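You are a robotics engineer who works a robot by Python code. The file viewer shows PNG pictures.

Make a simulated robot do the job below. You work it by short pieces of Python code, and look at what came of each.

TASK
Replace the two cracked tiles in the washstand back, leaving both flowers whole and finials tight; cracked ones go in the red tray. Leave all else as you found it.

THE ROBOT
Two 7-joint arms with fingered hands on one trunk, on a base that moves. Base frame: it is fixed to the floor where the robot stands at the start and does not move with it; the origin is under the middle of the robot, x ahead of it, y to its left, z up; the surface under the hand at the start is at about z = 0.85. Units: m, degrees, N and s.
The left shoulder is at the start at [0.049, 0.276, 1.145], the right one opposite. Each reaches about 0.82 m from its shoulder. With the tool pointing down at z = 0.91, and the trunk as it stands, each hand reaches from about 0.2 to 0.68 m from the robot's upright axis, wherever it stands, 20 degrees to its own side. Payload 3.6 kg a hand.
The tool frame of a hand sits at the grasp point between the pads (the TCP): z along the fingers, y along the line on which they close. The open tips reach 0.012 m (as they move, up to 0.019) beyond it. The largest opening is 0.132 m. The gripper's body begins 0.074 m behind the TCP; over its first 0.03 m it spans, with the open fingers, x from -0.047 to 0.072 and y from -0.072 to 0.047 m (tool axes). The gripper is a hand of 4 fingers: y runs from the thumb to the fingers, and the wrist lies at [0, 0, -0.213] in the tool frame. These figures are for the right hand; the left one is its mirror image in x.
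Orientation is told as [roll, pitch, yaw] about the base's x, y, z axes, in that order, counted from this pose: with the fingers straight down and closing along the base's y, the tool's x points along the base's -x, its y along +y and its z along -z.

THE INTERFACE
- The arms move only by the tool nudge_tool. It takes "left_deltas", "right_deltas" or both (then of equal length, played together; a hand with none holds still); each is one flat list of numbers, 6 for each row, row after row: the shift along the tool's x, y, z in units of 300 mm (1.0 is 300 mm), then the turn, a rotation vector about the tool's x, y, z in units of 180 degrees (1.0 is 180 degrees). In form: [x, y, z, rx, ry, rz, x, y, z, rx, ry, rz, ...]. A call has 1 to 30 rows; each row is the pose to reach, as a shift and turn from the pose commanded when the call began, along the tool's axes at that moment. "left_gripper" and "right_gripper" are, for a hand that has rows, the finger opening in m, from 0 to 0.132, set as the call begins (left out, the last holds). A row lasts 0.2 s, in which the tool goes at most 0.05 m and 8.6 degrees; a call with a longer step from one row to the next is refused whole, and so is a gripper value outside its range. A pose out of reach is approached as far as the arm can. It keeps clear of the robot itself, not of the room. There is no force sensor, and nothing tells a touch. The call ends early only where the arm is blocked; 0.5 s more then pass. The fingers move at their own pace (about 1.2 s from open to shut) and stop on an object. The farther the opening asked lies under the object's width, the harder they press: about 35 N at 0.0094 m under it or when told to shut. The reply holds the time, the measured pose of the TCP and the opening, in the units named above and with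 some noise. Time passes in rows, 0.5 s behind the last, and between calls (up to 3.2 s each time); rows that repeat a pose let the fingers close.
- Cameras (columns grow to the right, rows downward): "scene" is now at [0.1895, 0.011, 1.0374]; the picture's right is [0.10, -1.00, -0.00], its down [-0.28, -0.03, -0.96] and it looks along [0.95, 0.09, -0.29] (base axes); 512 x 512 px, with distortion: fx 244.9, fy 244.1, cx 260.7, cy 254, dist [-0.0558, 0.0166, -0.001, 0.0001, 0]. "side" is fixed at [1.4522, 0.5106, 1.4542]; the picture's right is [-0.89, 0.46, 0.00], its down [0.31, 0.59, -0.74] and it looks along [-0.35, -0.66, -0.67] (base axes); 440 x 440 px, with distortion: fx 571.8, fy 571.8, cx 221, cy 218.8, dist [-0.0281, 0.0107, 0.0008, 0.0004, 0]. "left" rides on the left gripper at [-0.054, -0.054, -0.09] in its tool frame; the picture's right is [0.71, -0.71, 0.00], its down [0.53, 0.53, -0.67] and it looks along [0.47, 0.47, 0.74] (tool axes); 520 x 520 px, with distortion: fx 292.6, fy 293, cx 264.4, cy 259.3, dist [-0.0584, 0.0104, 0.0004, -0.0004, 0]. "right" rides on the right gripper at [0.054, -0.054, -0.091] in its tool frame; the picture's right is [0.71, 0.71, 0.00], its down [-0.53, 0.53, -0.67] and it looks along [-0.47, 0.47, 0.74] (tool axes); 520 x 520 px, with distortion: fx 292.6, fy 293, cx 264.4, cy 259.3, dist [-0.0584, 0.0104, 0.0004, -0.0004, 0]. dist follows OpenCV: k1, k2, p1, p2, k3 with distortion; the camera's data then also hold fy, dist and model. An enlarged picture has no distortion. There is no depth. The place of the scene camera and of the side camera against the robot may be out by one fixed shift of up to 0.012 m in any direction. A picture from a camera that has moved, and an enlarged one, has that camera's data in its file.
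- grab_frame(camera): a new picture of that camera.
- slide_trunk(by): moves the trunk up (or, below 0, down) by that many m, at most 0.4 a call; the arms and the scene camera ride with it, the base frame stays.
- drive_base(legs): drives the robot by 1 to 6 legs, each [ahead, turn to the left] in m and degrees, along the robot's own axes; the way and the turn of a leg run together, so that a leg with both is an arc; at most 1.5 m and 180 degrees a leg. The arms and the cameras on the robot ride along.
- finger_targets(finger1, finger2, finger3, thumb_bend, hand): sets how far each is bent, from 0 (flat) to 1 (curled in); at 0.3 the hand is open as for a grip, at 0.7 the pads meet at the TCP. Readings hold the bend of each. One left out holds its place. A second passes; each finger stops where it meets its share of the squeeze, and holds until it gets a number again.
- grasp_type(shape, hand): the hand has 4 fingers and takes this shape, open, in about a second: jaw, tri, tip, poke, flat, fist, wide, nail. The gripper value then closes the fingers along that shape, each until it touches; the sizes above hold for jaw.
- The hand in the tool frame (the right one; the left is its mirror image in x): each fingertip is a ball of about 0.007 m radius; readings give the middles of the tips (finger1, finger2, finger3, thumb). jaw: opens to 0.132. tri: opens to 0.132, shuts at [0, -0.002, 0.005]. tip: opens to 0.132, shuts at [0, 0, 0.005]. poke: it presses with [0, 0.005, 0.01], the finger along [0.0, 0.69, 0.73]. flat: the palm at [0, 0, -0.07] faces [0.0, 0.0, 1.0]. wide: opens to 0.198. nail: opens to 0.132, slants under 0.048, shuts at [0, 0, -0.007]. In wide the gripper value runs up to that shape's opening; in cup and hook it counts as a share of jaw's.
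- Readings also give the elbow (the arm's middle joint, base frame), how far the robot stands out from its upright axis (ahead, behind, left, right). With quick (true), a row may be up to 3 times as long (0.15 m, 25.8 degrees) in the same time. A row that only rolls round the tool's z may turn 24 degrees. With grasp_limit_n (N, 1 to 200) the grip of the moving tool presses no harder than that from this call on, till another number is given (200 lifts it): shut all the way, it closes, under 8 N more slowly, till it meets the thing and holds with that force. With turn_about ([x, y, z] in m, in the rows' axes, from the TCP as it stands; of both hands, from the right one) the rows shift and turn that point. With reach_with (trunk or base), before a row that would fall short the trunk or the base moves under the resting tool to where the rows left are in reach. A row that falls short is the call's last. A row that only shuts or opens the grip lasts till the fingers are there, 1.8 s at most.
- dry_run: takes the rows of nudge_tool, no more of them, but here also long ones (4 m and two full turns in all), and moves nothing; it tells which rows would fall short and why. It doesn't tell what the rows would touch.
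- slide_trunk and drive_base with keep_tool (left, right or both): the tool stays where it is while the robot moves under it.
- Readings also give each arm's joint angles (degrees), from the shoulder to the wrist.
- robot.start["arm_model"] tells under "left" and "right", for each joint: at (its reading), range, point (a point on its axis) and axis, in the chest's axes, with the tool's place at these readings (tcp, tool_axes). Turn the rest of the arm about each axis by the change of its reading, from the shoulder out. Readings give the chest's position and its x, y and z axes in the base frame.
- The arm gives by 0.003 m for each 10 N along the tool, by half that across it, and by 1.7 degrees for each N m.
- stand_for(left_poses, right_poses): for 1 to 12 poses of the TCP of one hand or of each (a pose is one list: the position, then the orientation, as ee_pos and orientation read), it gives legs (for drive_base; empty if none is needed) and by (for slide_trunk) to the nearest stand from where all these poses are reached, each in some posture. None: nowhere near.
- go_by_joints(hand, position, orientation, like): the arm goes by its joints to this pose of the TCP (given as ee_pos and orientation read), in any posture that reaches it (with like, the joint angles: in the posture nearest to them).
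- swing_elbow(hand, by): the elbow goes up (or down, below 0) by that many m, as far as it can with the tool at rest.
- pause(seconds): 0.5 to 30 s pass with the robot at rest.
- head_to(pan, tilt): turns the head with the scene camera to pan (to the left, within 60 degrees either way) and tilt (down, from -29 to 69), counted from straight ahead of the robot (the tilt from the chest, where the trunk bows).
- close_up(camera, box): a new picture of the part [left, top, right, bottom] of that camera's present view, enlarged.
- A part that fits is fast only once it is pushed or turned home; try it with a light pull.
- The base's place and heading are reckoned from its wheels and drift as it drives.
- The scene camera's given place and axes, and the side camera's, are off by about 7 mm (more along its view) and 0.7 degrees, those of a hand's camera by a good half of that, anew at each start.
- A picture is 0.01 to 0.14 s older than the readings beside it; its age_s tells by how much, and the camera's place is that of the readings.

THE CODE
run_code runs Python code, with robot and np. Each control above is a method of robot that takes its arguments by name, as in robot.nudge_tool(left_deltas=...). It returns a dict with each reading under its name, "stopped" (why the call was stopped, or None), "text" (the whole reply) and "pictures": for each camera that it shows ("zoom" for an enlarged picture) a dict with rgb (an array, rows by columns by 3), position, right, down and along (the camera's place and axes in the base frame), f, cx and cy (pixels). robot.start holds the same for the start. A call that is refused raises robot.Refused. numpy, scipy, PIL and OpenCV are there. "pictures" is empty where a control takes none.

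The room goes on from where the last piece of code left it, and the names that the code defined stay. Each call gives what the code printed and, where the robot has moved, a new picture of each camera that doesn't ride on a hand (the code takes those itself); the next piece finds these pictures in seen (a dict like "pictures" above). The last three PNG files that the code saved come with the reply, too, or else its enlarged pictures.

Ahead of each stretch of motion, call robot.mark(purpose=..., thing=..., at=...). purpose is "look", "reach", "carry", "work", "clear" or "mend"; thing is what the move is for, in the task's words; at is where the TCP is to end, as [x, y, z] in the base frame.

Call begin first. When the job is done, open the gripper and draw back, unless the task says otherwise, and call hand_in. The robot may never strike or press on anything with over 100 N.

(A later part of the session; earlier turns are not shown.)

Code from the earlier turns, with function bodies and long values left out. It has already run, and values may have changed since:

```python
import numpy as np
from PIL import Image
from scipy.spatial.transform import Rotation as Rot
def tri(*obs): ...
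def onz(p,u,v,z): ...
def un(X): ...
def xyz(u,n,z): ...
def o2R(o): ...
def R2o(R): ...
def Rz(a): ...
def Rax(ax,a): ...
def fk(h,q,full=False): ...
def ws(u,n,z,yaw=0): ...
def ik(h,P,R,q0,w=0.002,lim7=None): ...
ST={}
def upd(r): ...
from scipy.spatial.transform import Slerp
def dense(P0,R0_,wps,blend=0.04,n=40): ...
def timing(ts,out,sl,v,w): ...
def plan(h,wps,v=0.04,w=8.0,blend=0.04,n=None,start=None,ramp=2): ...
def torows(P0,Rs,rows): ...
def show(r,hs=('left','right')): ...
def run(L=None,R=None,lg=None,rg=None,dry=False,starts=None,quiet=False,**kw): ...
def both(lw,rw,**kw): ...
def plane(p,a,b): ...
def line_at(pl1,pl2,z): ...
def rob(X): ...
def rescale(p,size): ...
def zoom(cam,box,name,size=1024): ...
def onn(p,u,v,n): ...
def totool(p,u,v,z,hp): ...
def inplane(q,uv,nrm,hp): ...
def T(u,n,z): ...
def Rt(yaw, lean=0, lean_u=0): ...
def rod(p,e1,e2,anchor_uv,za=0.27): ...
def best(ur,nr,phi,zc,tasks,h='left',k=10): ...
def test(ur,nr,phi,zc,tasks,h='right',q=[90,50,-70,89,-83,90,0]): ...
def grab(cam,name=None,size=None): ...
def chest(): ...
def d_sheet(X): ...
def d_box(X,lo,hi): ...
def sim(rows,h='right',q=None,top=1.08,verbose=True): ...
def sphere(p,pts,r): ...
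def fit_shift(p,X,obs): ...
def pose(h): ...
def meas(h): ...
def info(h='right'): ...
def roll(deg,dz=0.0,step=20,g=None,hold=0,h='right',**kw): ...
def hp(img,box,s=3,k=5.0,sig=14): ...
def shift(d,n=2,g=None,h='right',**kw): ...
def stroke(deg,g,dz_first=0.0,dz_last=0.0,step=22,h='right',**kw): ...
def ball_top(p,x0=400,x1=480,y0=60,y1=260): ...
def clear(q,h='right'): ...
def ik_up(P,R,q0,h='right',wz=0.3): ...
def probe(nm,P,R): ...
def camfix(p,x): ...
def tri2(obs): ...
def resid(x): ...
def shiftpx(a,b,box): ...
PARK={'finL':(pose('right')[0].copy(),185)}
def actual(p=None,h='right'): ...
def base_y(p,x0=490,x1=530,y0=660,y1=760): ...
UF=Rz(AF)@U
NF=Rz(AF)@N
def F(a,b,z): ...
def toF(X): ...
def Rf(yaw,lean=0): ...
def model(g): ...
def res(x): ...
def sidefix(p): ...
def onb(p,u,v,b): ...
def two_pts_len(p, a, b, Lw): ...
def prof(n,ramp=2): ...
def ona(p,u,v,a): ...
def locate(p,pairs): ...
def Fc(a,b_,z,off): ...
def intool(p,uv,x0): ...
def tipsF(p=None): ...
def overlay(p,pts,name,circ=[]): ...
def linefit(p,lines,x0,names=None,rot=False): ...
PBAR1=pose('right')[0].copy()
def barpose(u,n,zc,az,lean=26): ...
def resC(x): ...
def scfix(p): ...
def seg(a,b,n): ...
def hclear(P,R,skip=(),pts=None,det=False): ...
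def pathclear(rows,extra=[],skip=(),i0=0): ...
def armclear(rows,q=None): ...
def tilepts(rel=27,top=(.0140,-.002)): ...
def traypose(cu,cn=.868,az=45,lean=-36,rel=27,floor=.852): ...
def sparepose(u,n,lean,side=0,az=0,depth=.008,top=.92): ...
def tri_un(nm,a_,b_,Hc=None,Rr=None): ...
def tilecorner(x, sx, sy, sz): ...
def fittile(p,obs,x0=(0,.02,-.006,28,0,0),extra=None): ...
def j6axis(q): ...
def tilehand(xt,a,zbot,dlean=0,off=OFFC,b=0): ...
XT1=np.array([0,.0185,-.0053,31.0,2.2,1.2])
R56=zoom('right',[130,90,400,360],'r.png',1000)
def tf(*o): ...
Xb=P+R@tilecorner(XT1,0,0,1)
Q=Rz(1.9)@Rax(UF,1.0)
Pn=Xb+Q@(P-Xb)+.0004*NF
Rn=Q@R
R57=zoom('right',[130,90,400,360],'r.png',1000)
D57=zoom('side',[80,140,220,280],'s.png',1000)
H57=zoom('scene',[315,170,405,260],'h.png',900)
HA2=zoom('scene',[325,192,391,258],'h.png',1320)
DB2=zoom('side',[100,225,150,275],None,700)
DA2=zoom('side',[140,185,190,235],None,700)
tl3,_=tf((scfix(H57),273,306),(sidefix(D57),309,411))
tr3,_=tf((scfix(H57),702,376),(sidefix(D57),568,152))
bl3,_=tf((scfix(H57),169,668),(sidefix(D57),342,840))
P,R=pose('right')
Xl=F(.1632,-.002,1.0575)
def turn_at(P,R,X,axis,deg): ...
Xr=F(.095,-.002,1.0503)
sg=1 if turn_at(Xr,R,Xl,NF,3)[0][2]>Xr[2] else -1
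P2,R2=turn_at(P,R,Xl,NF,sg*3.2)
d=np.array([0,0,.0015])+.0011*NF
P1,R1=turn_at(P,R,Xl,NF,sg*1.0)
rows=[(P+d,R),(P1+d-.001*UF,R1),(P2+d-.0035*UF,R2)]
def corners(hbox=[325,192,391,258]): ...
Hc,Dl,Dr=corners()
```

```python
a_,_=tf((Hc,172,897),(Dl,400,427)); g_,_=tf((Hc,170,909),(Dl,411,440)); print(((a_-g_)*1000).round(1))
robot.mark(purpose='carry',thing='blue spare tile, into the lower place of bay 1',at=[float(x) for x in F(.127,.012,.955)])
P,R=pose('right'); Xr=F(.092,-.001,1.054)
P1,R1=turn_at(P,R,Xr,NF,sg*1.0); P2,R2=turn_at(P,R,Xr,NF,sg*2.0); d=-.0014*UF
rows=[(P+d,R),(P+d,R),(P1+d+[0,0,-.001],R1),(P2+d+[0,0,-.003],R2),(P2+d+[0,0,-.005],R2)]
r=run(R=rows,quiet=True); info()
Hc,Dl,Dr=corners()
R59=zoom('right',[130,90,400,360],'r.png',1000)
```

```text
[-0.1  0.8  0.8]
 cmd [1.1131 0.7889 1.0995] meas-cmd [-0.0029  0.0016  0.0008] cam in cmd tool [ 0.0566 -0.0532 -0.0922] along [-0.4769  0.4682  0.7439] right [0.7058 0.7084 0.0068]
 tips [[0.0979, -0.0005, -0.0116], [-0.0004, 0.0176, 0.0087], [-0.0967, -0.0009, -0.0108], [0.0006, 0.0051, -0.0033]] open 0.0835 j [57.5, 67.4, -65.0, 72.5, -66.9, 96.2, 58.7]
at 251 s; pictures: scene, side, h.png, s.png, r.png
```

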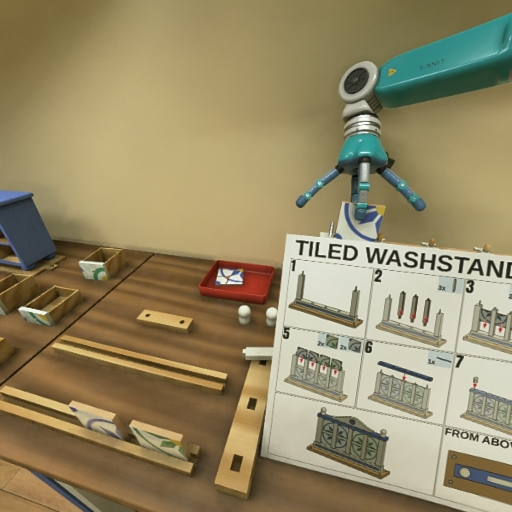

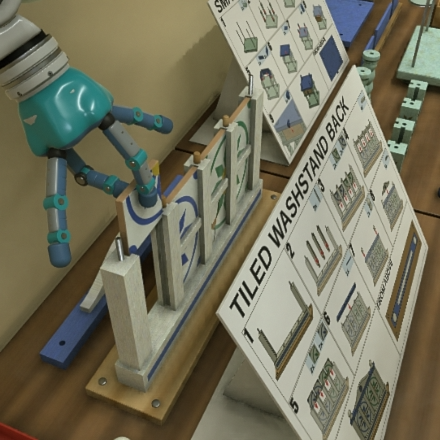

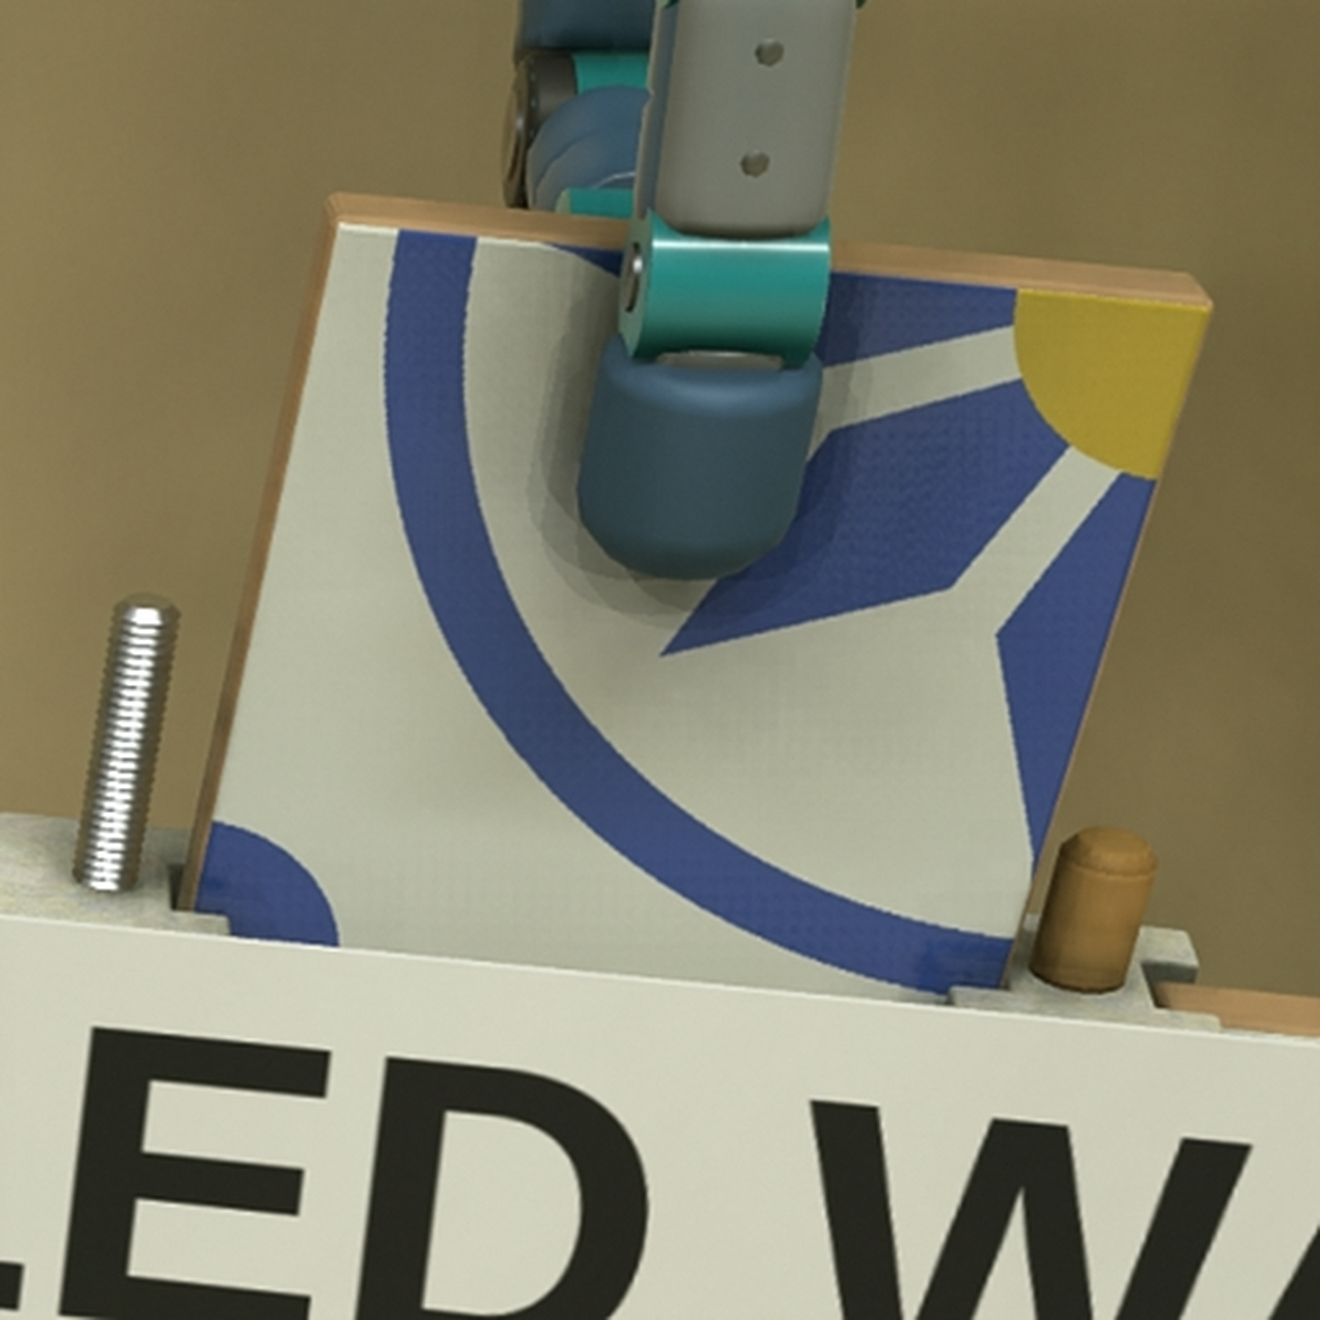

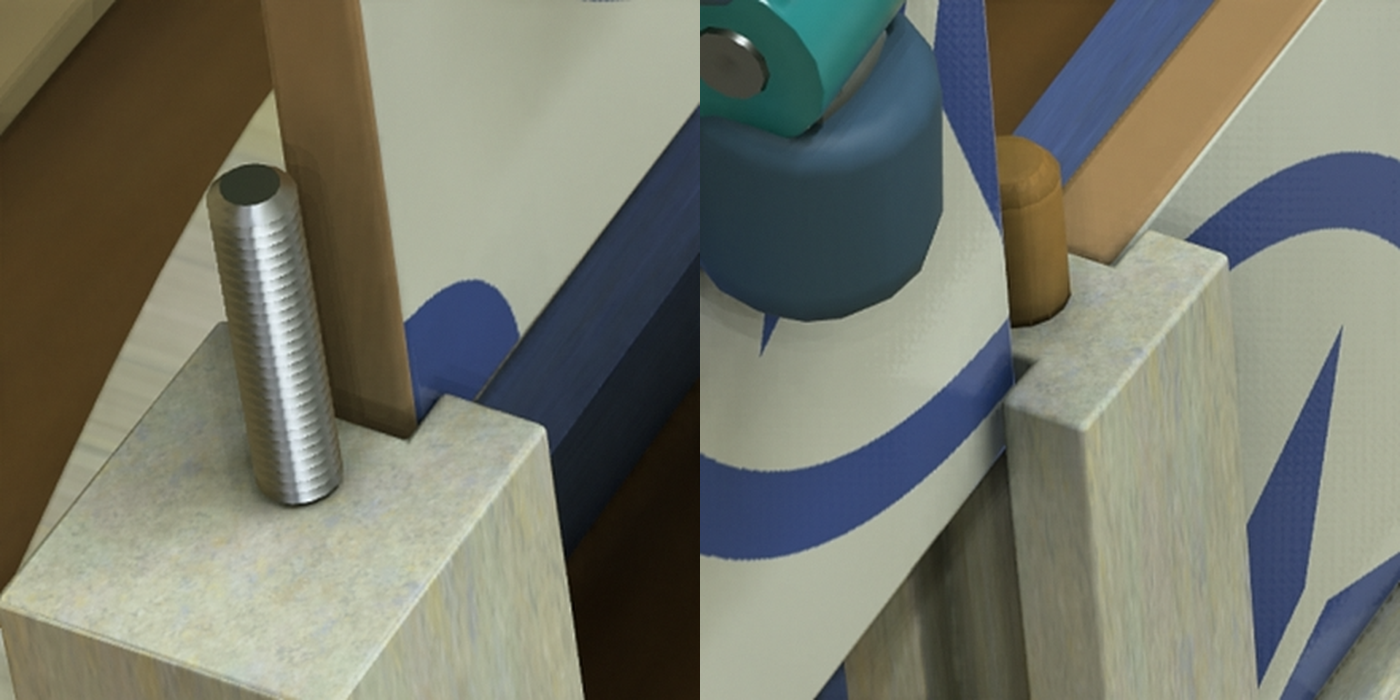

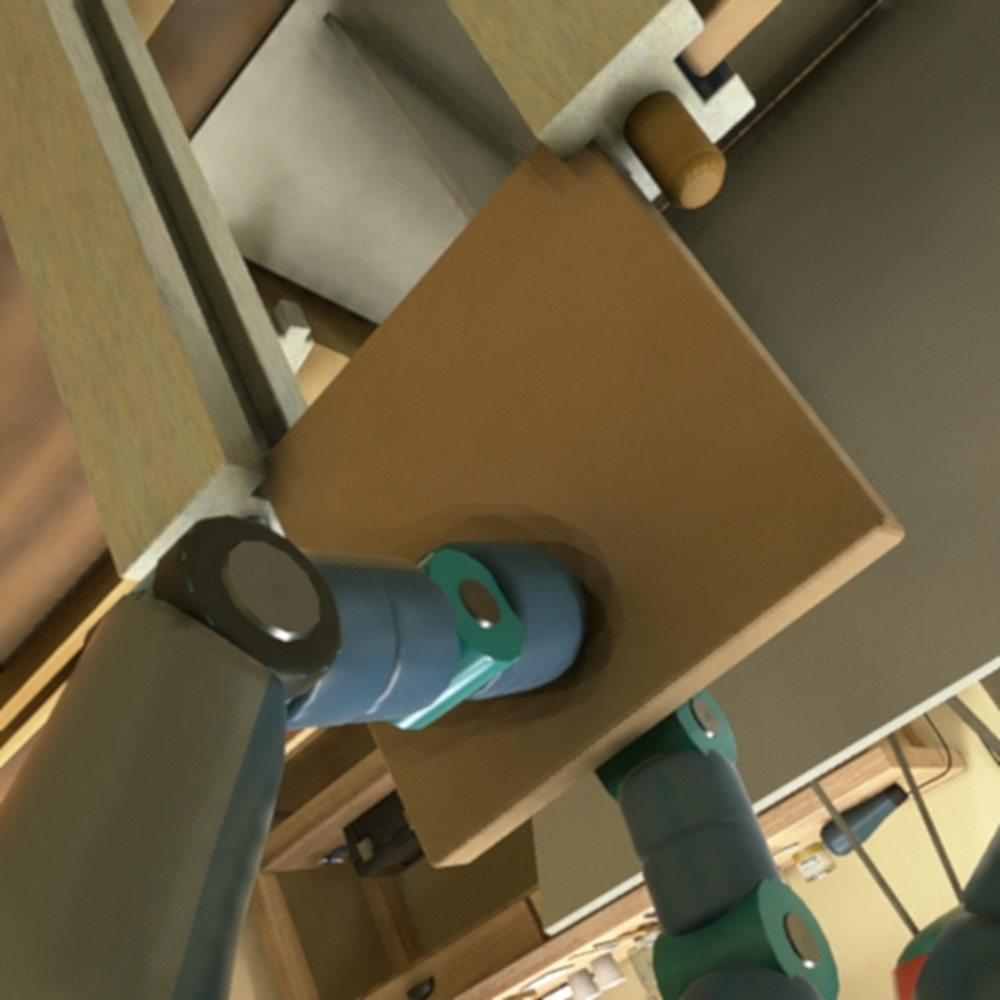

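```python
P,R=pose('right'); Pd=P+.001*UF+.0012*NF
rows=plan('right',[(Pd+[0,0,-.02],R),(Pd+[0,0,-.143],R)],v=.016,blend=.01); sim(rows,top=1.056); print(len(rows),[toF(Pd+[0,0,-.143]+R@np.array(t)).round(4).tolist() for t in ST['right_fingertips']])
r=run(R=rows); info()
R60=zoom('right',[130,90,400,360],'r.png',1000)
D60=zoom('side',[90,220,220,350],'s.png',900)
```

```text
end q [ 51.  51. -70.  50. -72.  87.  45.] elbow [0.9426 0.7186 1.2682] {'reach': (-0.0, 10), 'ang': (-0.0, 10), 'jmargin': (18.932, 0), 'fore-wall': (0.01, 2), 'hand-wall': (0.032, 10), 'cam-wall': (0.03, 2)}
11 [[0.0321, 0.0213, 0.9707], [0.1291, -0.0078, 0.9583], [0.2263, 0.0152, 0.9607], [0.1288, 0.0092, 0.962]]
t 253.6 stopped None
right unz [1.1126 0.7905 0.9567] ori [31.4  2.5 40.6] open 0.0835 fingers bend [0.01, 0.61, 0.04, 0.78] q [50.0, 51.8, -69.1, 51.0, -72.7, 87.0, 45.5]
 cmd [1.1141 0.7901 0.9565] meas-cmd [-0.0015  0.0004  0.0002] cam in cmd tool [ 0.0547 -0.0537 -0.0905] along [-0.4769  0.4682  0.7439] right [0.7061 0.7081 0.007 ]
 tips [[0.0979, -0.0005, -0.0116], [-0.0004, 0.0176, 0.0087], [-0.0967, -0.0009, -0.0108], [0.0006, 0.0051, -0.0033]] open 0.0835 j [50.0, 51.8, -69.1, 51.0, -72.7, 87.0, 45.5]
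at 254 s; pictures: scene, side, r.png, s.png
```

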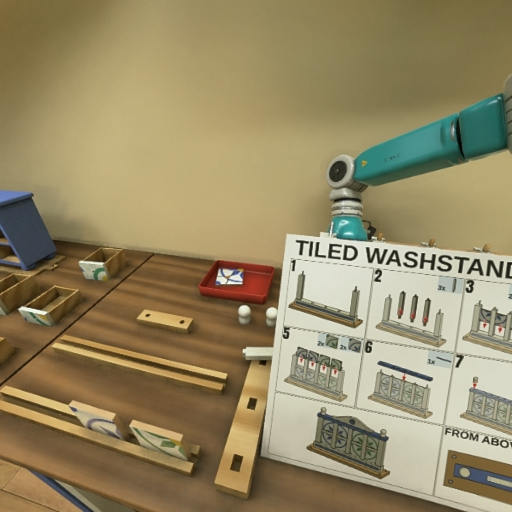

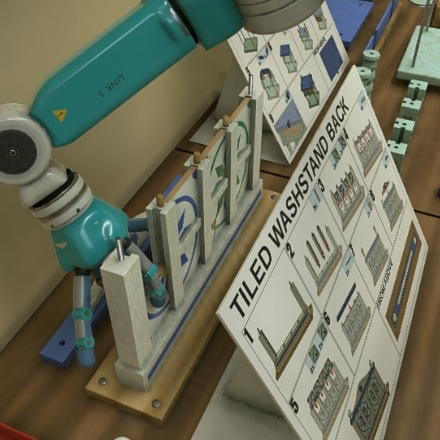

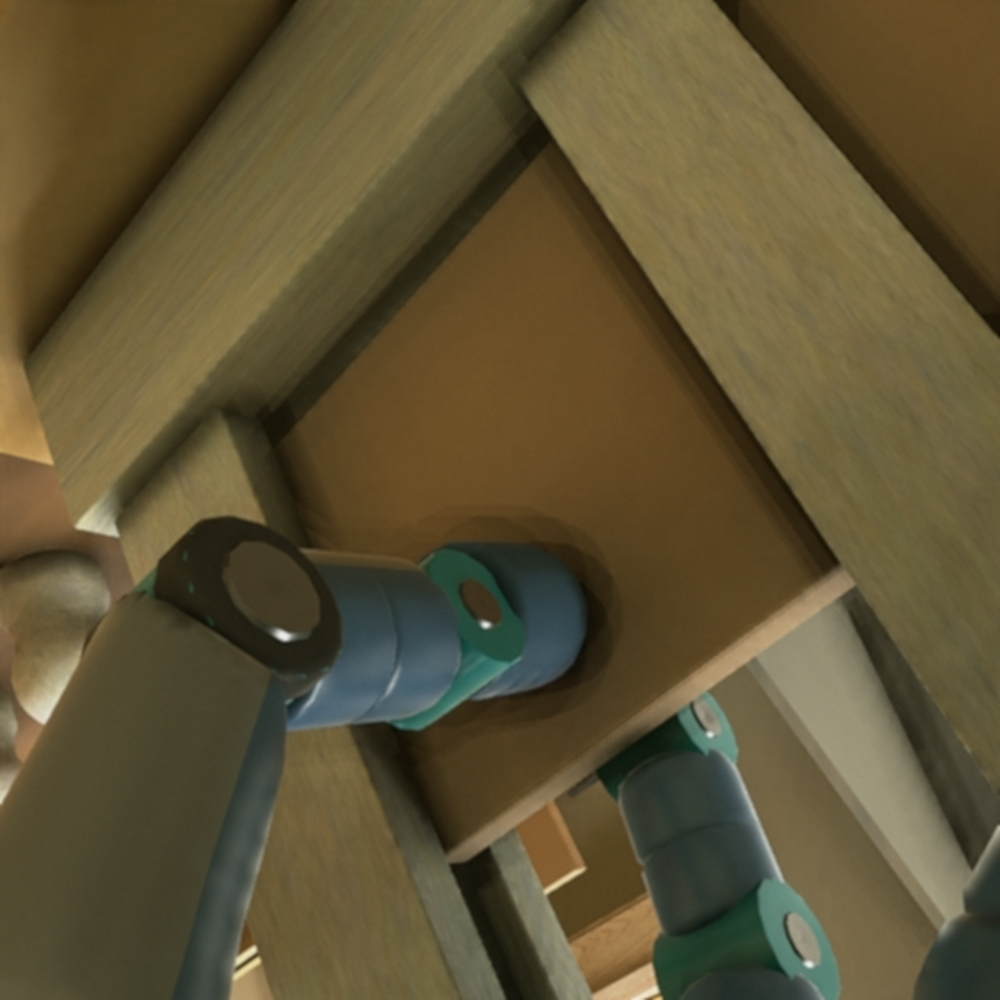

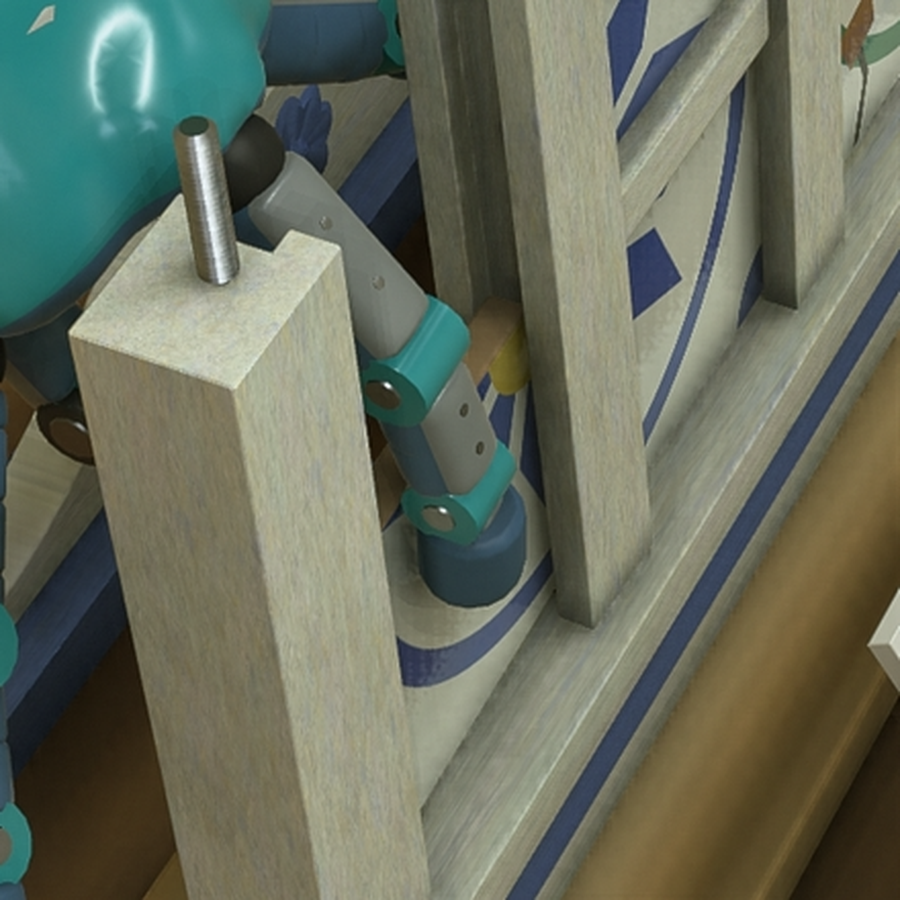

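```python
P,R=pose('right'); P1,R1=turn_at(P,R,F(.125,0,.96),[0,0,1],-1.0)
r=run(R=[(P+[0,0,-.002],R),(P1+[0,0,-.0042]-.0005*NF,R1),(P1+[0,0,-.0053]-.0006*NF,R1)],quiet=True); info()
R61=zoom('right',[130,90,400,360],'r0.png',1000)
robot.mark(purpose='clear',thing='blue spare tile in bay 1',at=[float(x) for x in F(.127,.02,1.12)])
r=upd(robot.finger_targets(hand='right',finger2=0.48)); print(ST['right_bend'],np.round(ST['right_fingertips'],4).tolist())
R62=zoom('right',[130,90,400,360],'r.png',1000)
D62=zoom('side',[90,220,220,350],'s.png',900)
```

```text
cmd [1.1139 0.7896 0.9512] meas-cmd [-0.0009  0.0009  0.0014] cam in cmd tool [ 0.0561 -0.0534 -0.0899] along [-0.4772  0.4674  0.7442] right [0.7052 0.709  0.007 ]
 tips [[0.0979, -0.0005, -0.0116], [-0.0004, 0.0176, 0.0087], [-0.0967, -0.0009, -0.0108], [0.0006, 0.0051, -0.0033]] open 0.0835 j [49.5, 51.6, -69.0, 50.8, -72.6, 86.2, 46.1]
[0.01, 0.5, 0.04, 0.77] [[0.0979, -0.0005, -0.0116], [-0.0001, 0.0383, 0.0104], [-0.0967, -0.0009, -0.0108], [0.0006, 0.0051, -0.0033]]
at 255 s; pictures: scene, side, r0.png, r.png, s.png
```

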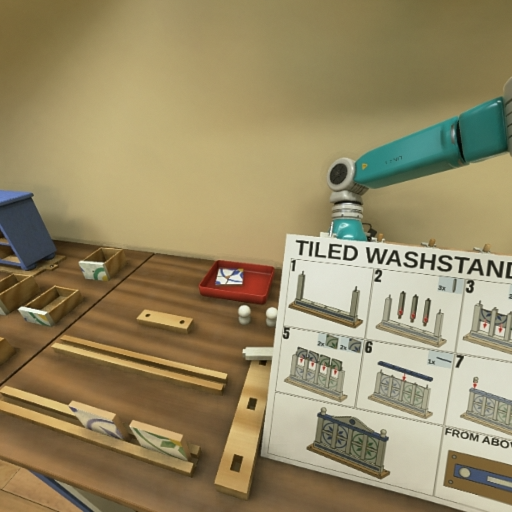

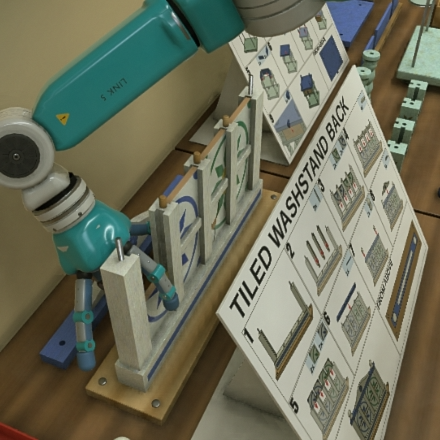

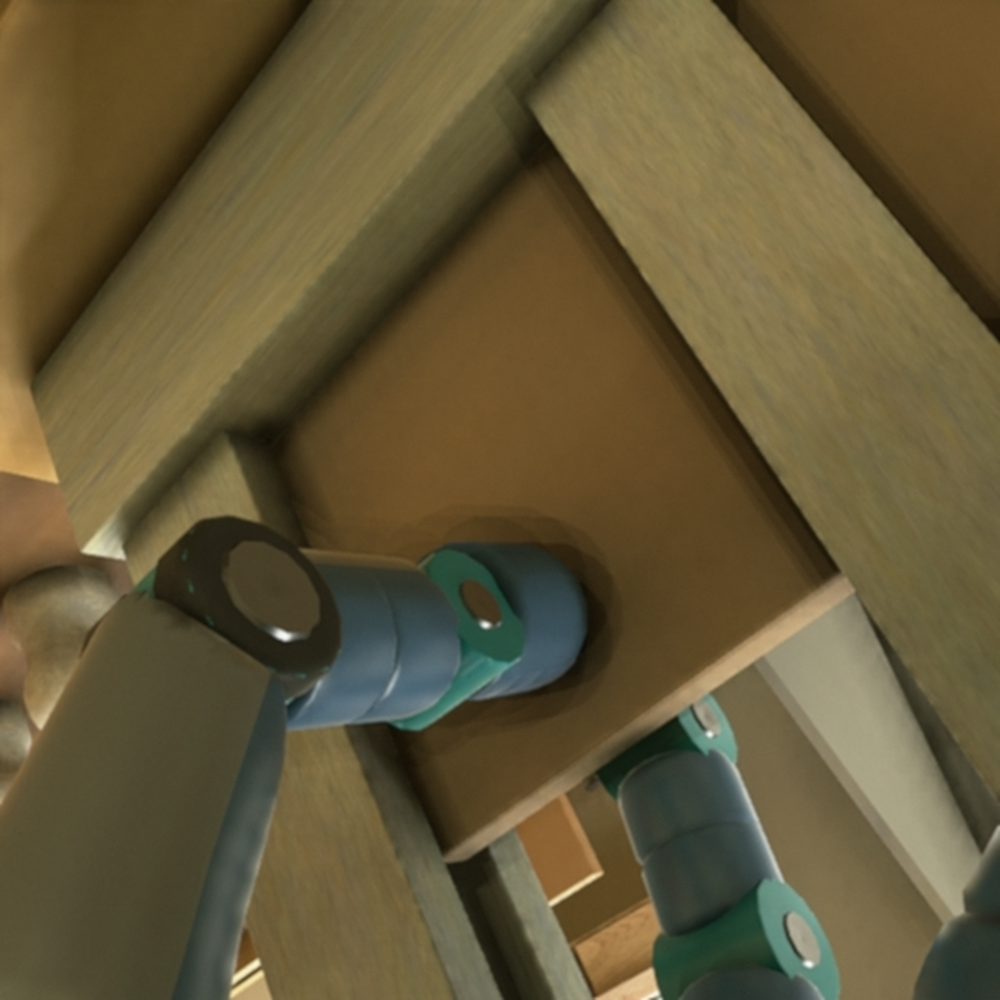

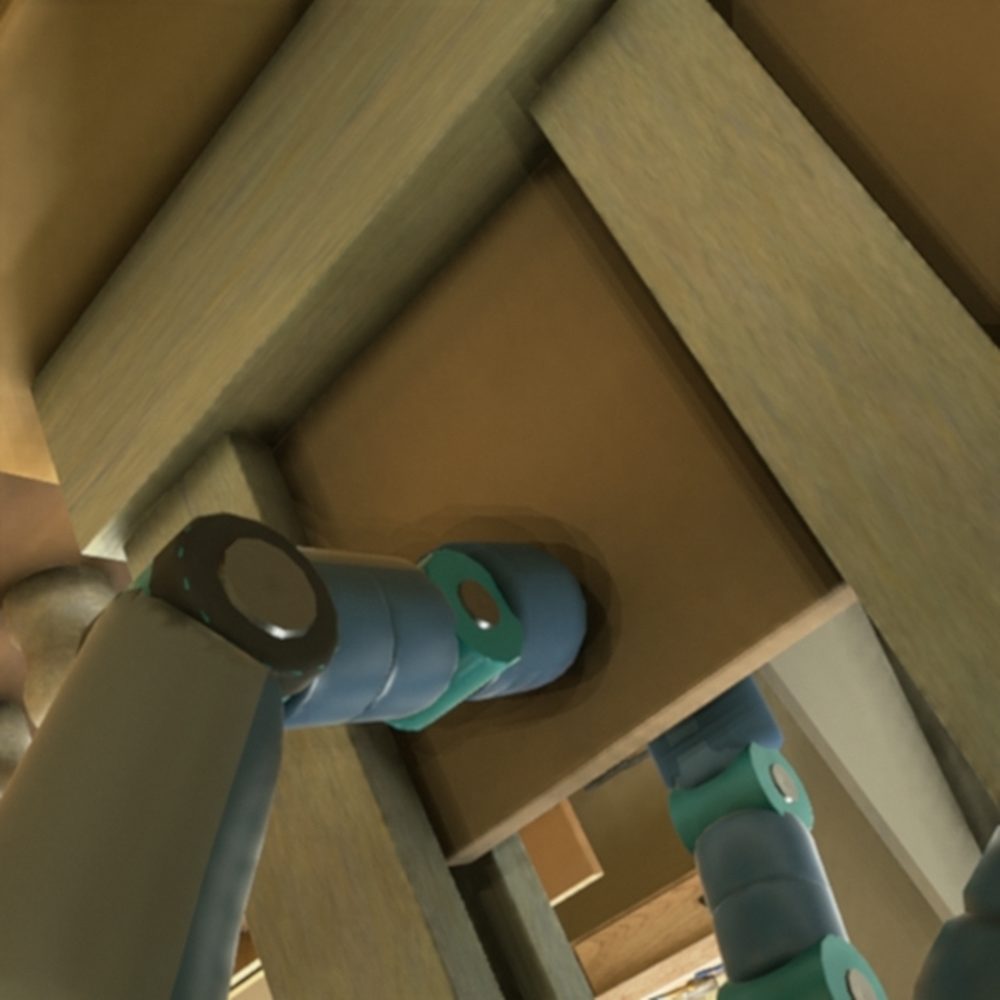

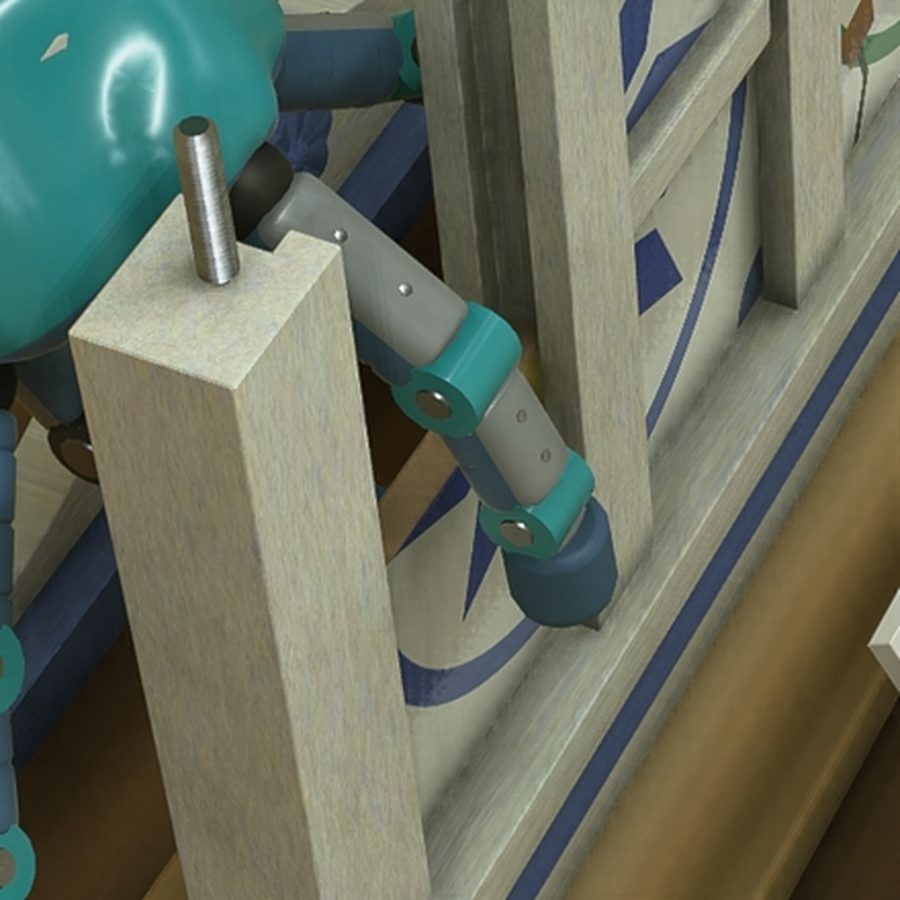

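```python
P,R=pose('right'); PB1,RB1=PARK['bar1']; bk=Rz(12)@NF; PB1=PB1+.002*bk
Rm=Slerp([0,1],Rot.from_matrix([R,RB1]))
wps=[(P+.004*NF+[0,0,.004],R),(F(.127,.019,1.0),Rm(.15).as_matrix()),(F(.127,.02,1.13),Rm(.4).as_matrix()),(T(1.30,.76,1.115),RB1),(T(1.285,.69,.95),RB1),(PB1+.004*bk+[0,0,.02],RB1),(PB1,RB1)]
rows=plan('right',wps,v=.034,blend=.03)
rows=[(P+.003*NF+[0,0,.001],R)]+rows
print(len(rows),armclear(rows),pathclear(rows,skip=('munt','bar'),i0=7)); print([un(p_).round(3).tolist() for p_,_ in rows]); sim(rows,top=1.056)
```

```text
22 ((0.018, 21), np.float64(0.0), array([ 51.,  31., -74.,  55., -84.,  74.,  58.])) {'wall': (0.012, 7), 'frame': (0.02, 21), 'finR': (0.022, 21)}
[[1.114, 0.793, 0.952], [1.114, 0.794, 0.961], [1.113, 0.796, 0.982], [1.112, 0.797, 1.014], [1.112, 0.798, 1.047], [1.112, 0.798, 1.079], [1.113, 0.798, 1.111], [1.137, 0.793, 1.128], [1.169, 0.787, 1.125], [1.2, 0.78, 1.123], [1.232, 0.774, 1.12], [1.263, 0.768, 1.118], [1.292, 0.759, 1.109], [1.297, 0.746, 1.081], [1.294, 0.733, 1.051], [1.292, 0.72, 1.022], [1.289, 0.708, 0.992], [1.285, 0.695, 0.963], [1.274, 0.681, 0.936], [1.258, 0.667, 0.912], [1.251, 0.659, 0.893], [1.25, 0.657, 0.883]]
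end q [ 51.  31. -74.  55. -84.  74.  58.] elbow [1.0285 0.6746 1.2174] {'reach': (-0.0, 21), 'ang': (-0.0, 21), 'jmargin': (15.866, 7), 'upper-sheet': (0.037, 21), 'fore-sheet': (0.013, 21), 'fore-wall': (0.006, 2), 'fore-frame': (0.031, 21), 'hand-wall': (0.027, 2), 'cam-wall': (0.022, 5), 'cam-frame': (0.023, 21)}
at 255 s; pictures: none, as the robot has not moved
```

```python
Rmid=Rz(1)@Rf(90,28)
wps=[(P+.004*NF+[0,0,.004],R),(F(.127,.019,1.0),Rmid),(F(.127,.02,1.13),Rz(5)@Rf(90,26)),(T(1.30,.76,1.115),RB1),(T(1.285,.69,.95),RB1),(PB1+.002*bk+[0,0,.03],RB1),(PB1+.002*bk+[0,0,.012],RB1)]
rows=[(P+.003*NF+[0,0,.001],R)]+plan('right',wps,v=.034,blend=.03)
robot.mark(purpose='reach',thing='cross bar of the blue bay, on the holder',at=[float(x) for x in PB1])
r=run(R=rows,grasp_limit_n=14); info(); print(clear(ST['right_joint angles']))
R63=zoom('right',[150,130,400,380],'r.png',1000)
H63=zoom('scene',[200,290,320,410],'h.png',900)
```

```text
t 260.8 stopped None
right unz [1.2507 0.6608 0.897 ] ori [25.9 -0.2 50.8] open 0.0835 fingers bend [0.01, 0.48, 0.04, 0.77] q [52.3, 33.7, -74.5, 58.7, -83.5, 74.4, 60.4]
 cmd [1.2508 0.6589 0.8947] meas-cmd [-0.0001  0.0019  0.0023] cam in cmd tool [ 0.0538 -0.0537 -0.0935] along [-0.4779  0.4694  0.7424] right [0.7056 0.7086 0.0062]
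 tips [[0.0979, -0.0005, -0.0116], [-0.0001, 0.0435, 0.0052], [-0.0982, -0.0003, -0.011], [0.0006, 0.0051, -0.0033]] open 0.0835 j [52.3, 33.7, -74.5, 58.7, -83.5, 74.4, 60.4]
(np.float64(0.029), array([1.02, 0.68, 1.23]))
at 261 s; pictures: scene, side, r.png, h.png
```

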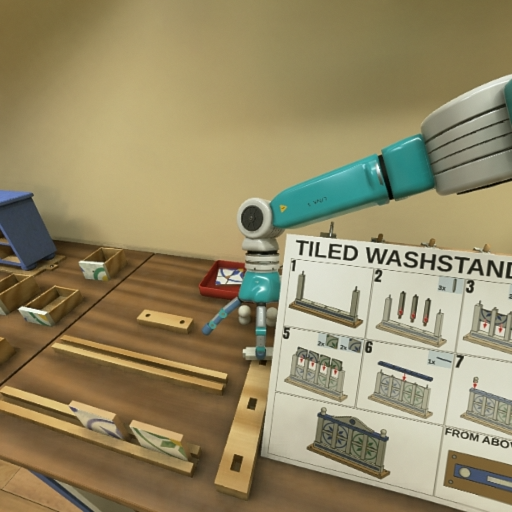

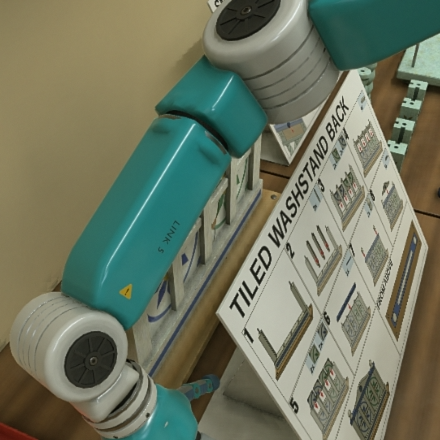

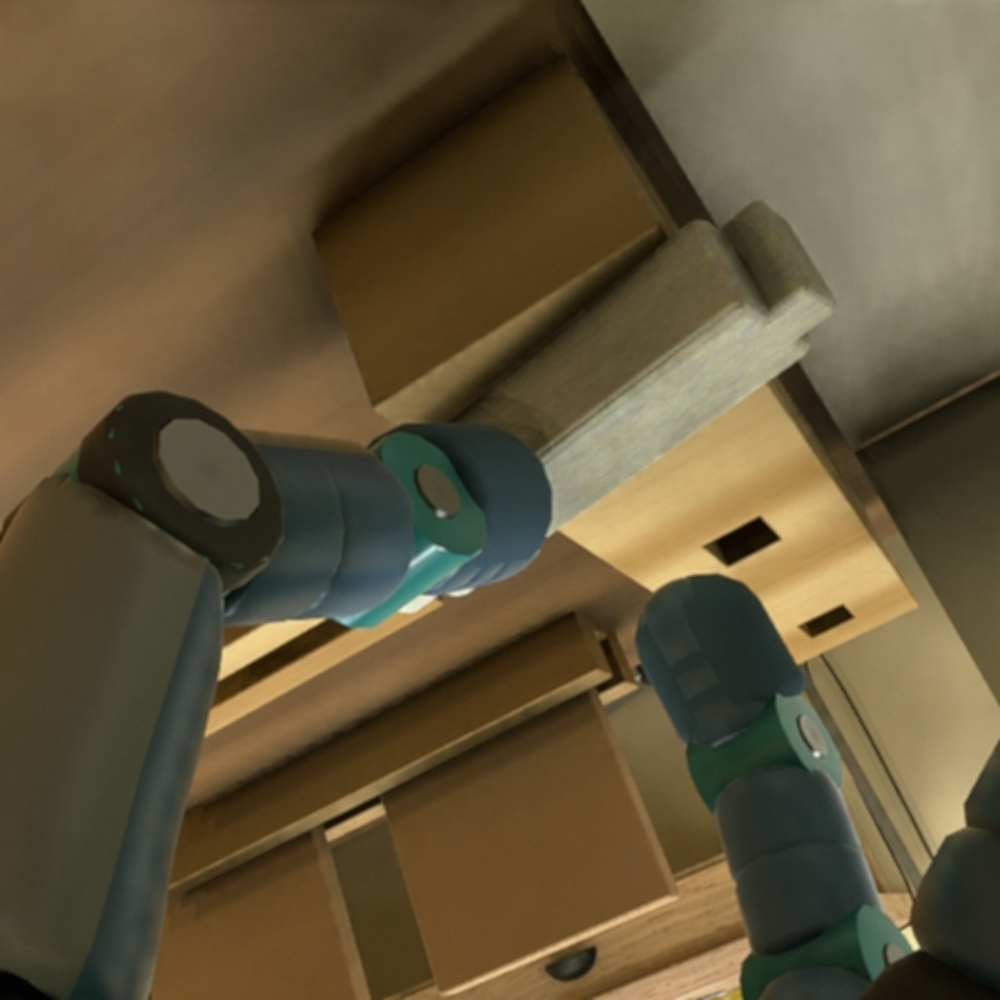

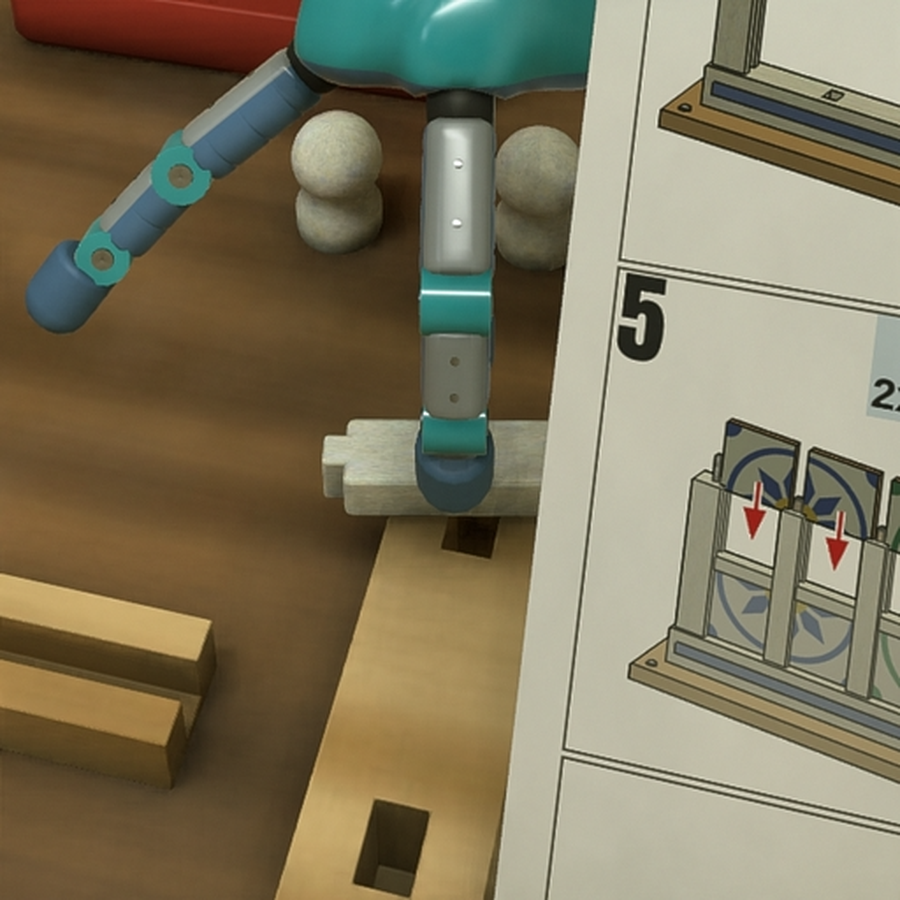

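```python
P,R=pose('right')
r=run(R=[(P+[0,0,-.004],R),(P-.001*bk+[0,0,-.009],R),(P-.0025*bk+[0,0,-.0118],R),(P-.003*bk+[0,0,-.0124],R)],quiet=True)
R64=zoom('right',[150,130,400,380],'r0.png',1000); print(un(actual(R64)[0]),un(meas('right')[0]))
r=upd(robot.finger_targets(hand='right',finger2=0.7)); print(ST['right_bend'],np.round(ST['right_fingertips'],4).tolist())
R65=zoom('right',[150,130,400,380],'r.png',1000)
```

```text
[1.2508 0.6585 0.883 ] [1.2509 0.6584 0.8822]
[0.01, 0.54, 0.04, 0.77] [[0.0979, -0.0005, -0.0116], [-0.0003, 0.0328, 0.0085], [-0.0982, -0.0003, -0.011], [0.0, 0.0042, -0.0029]]
at 263 s; pictures: scene, side, r0.png, r.png
```

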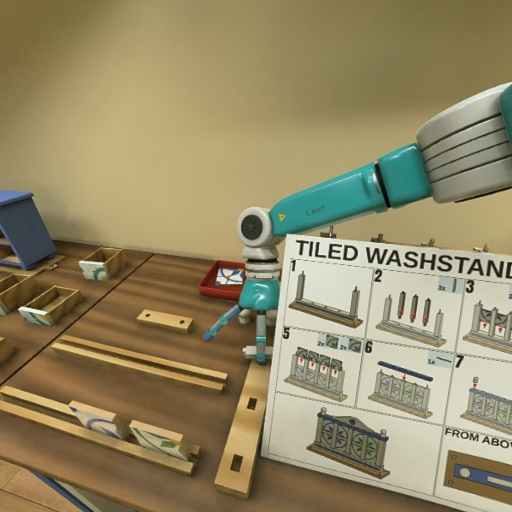

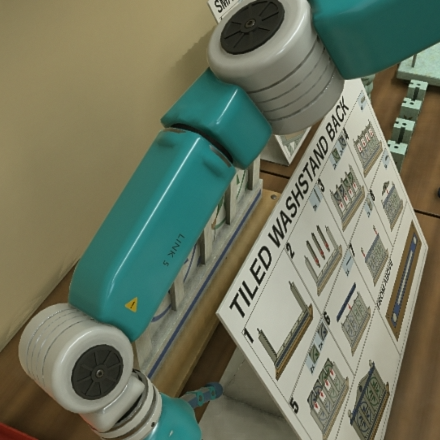

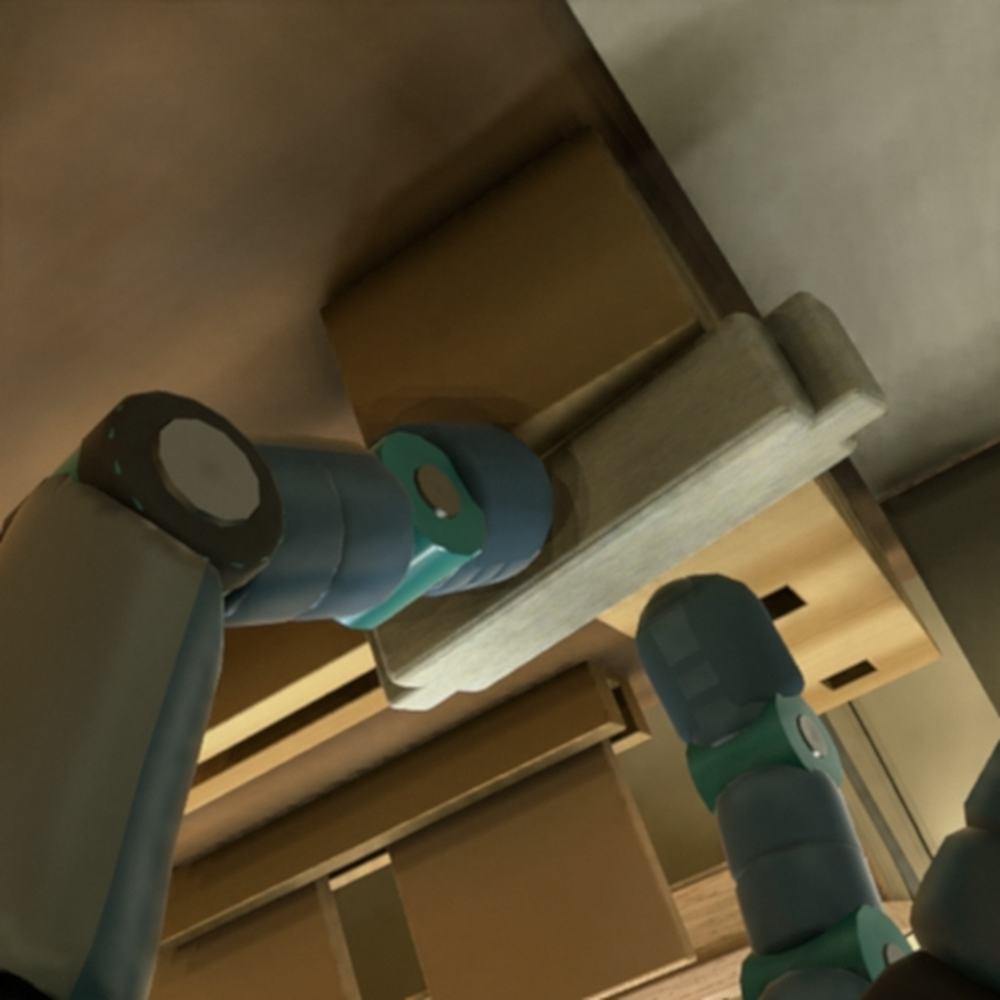

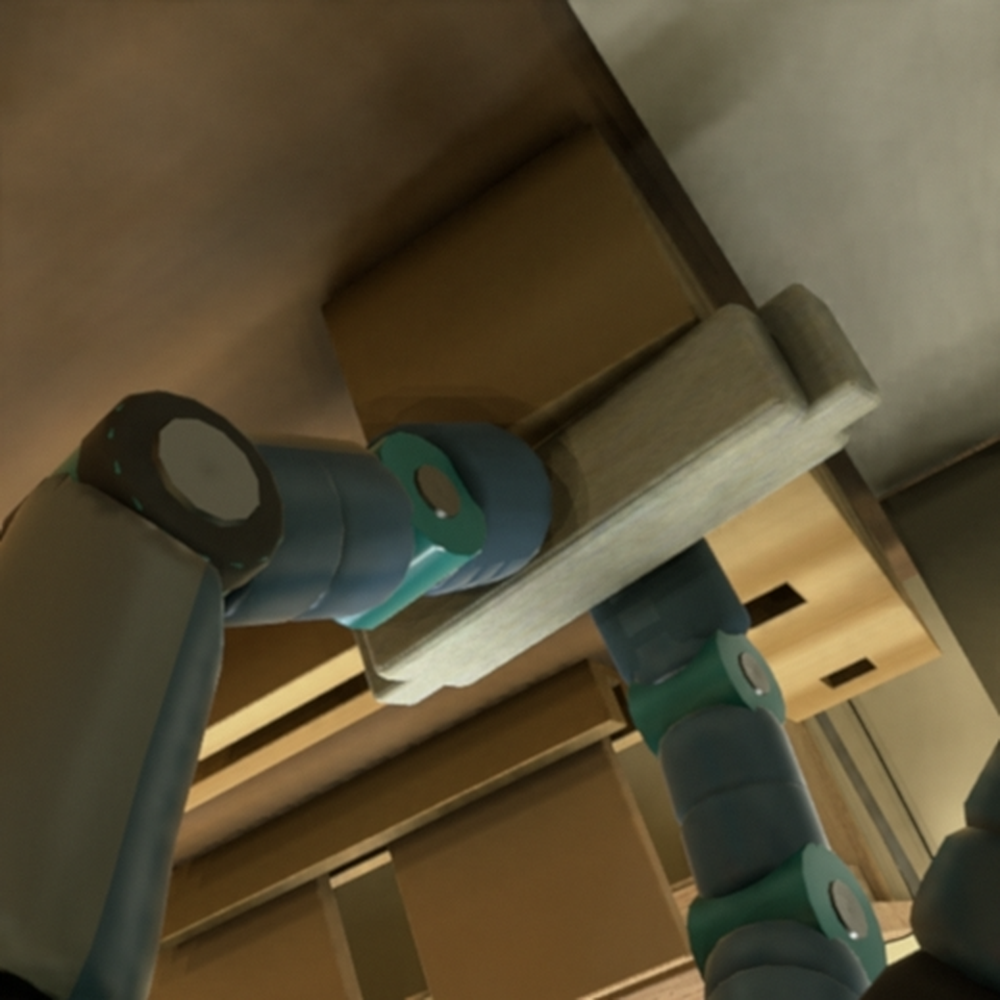

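```python
robot.mark(purpose='carry',thing='cross bar of the blue bay, back into its grooves',at=[float(x) for x in PBAR1])
P,R=pose('right')
r=run(R=[(P+[0,0,dz],R) for dz in(0,0,.002,.008,.015)],quiet=True); info(); print(ST['right_bend'])
R66=zoom('right',[150,130,400,380],'r.png',1000)
H66=zoom('scene',[200,290,320,410],'h.png',900)
```

```text
cmd [1.2502 0.656  0.8973] meas-cmd [-0.0005  0.0022  0.0017] cam in cmd tool [ 0.0541 -0.0541 -0.0916] along [-0.4786  0.4659  0.7442] right [0.7047 0.7095 0.0089]
 tips [[0.0979, -0.0005, -0.0116], [0.0007, 0.0288, 0.0115], [-0.0982, -0.0003, -0.011], [0.0, 0.0042, -0.0029]] open 0.0835 j [52.2, 34.4, -74.7, 60.5, -83.7, 74.1, 61.6]
[0.01, 0.55, 0.04, 0.76]
at 265 s; pictures: scene, side, r.png, h.png
```

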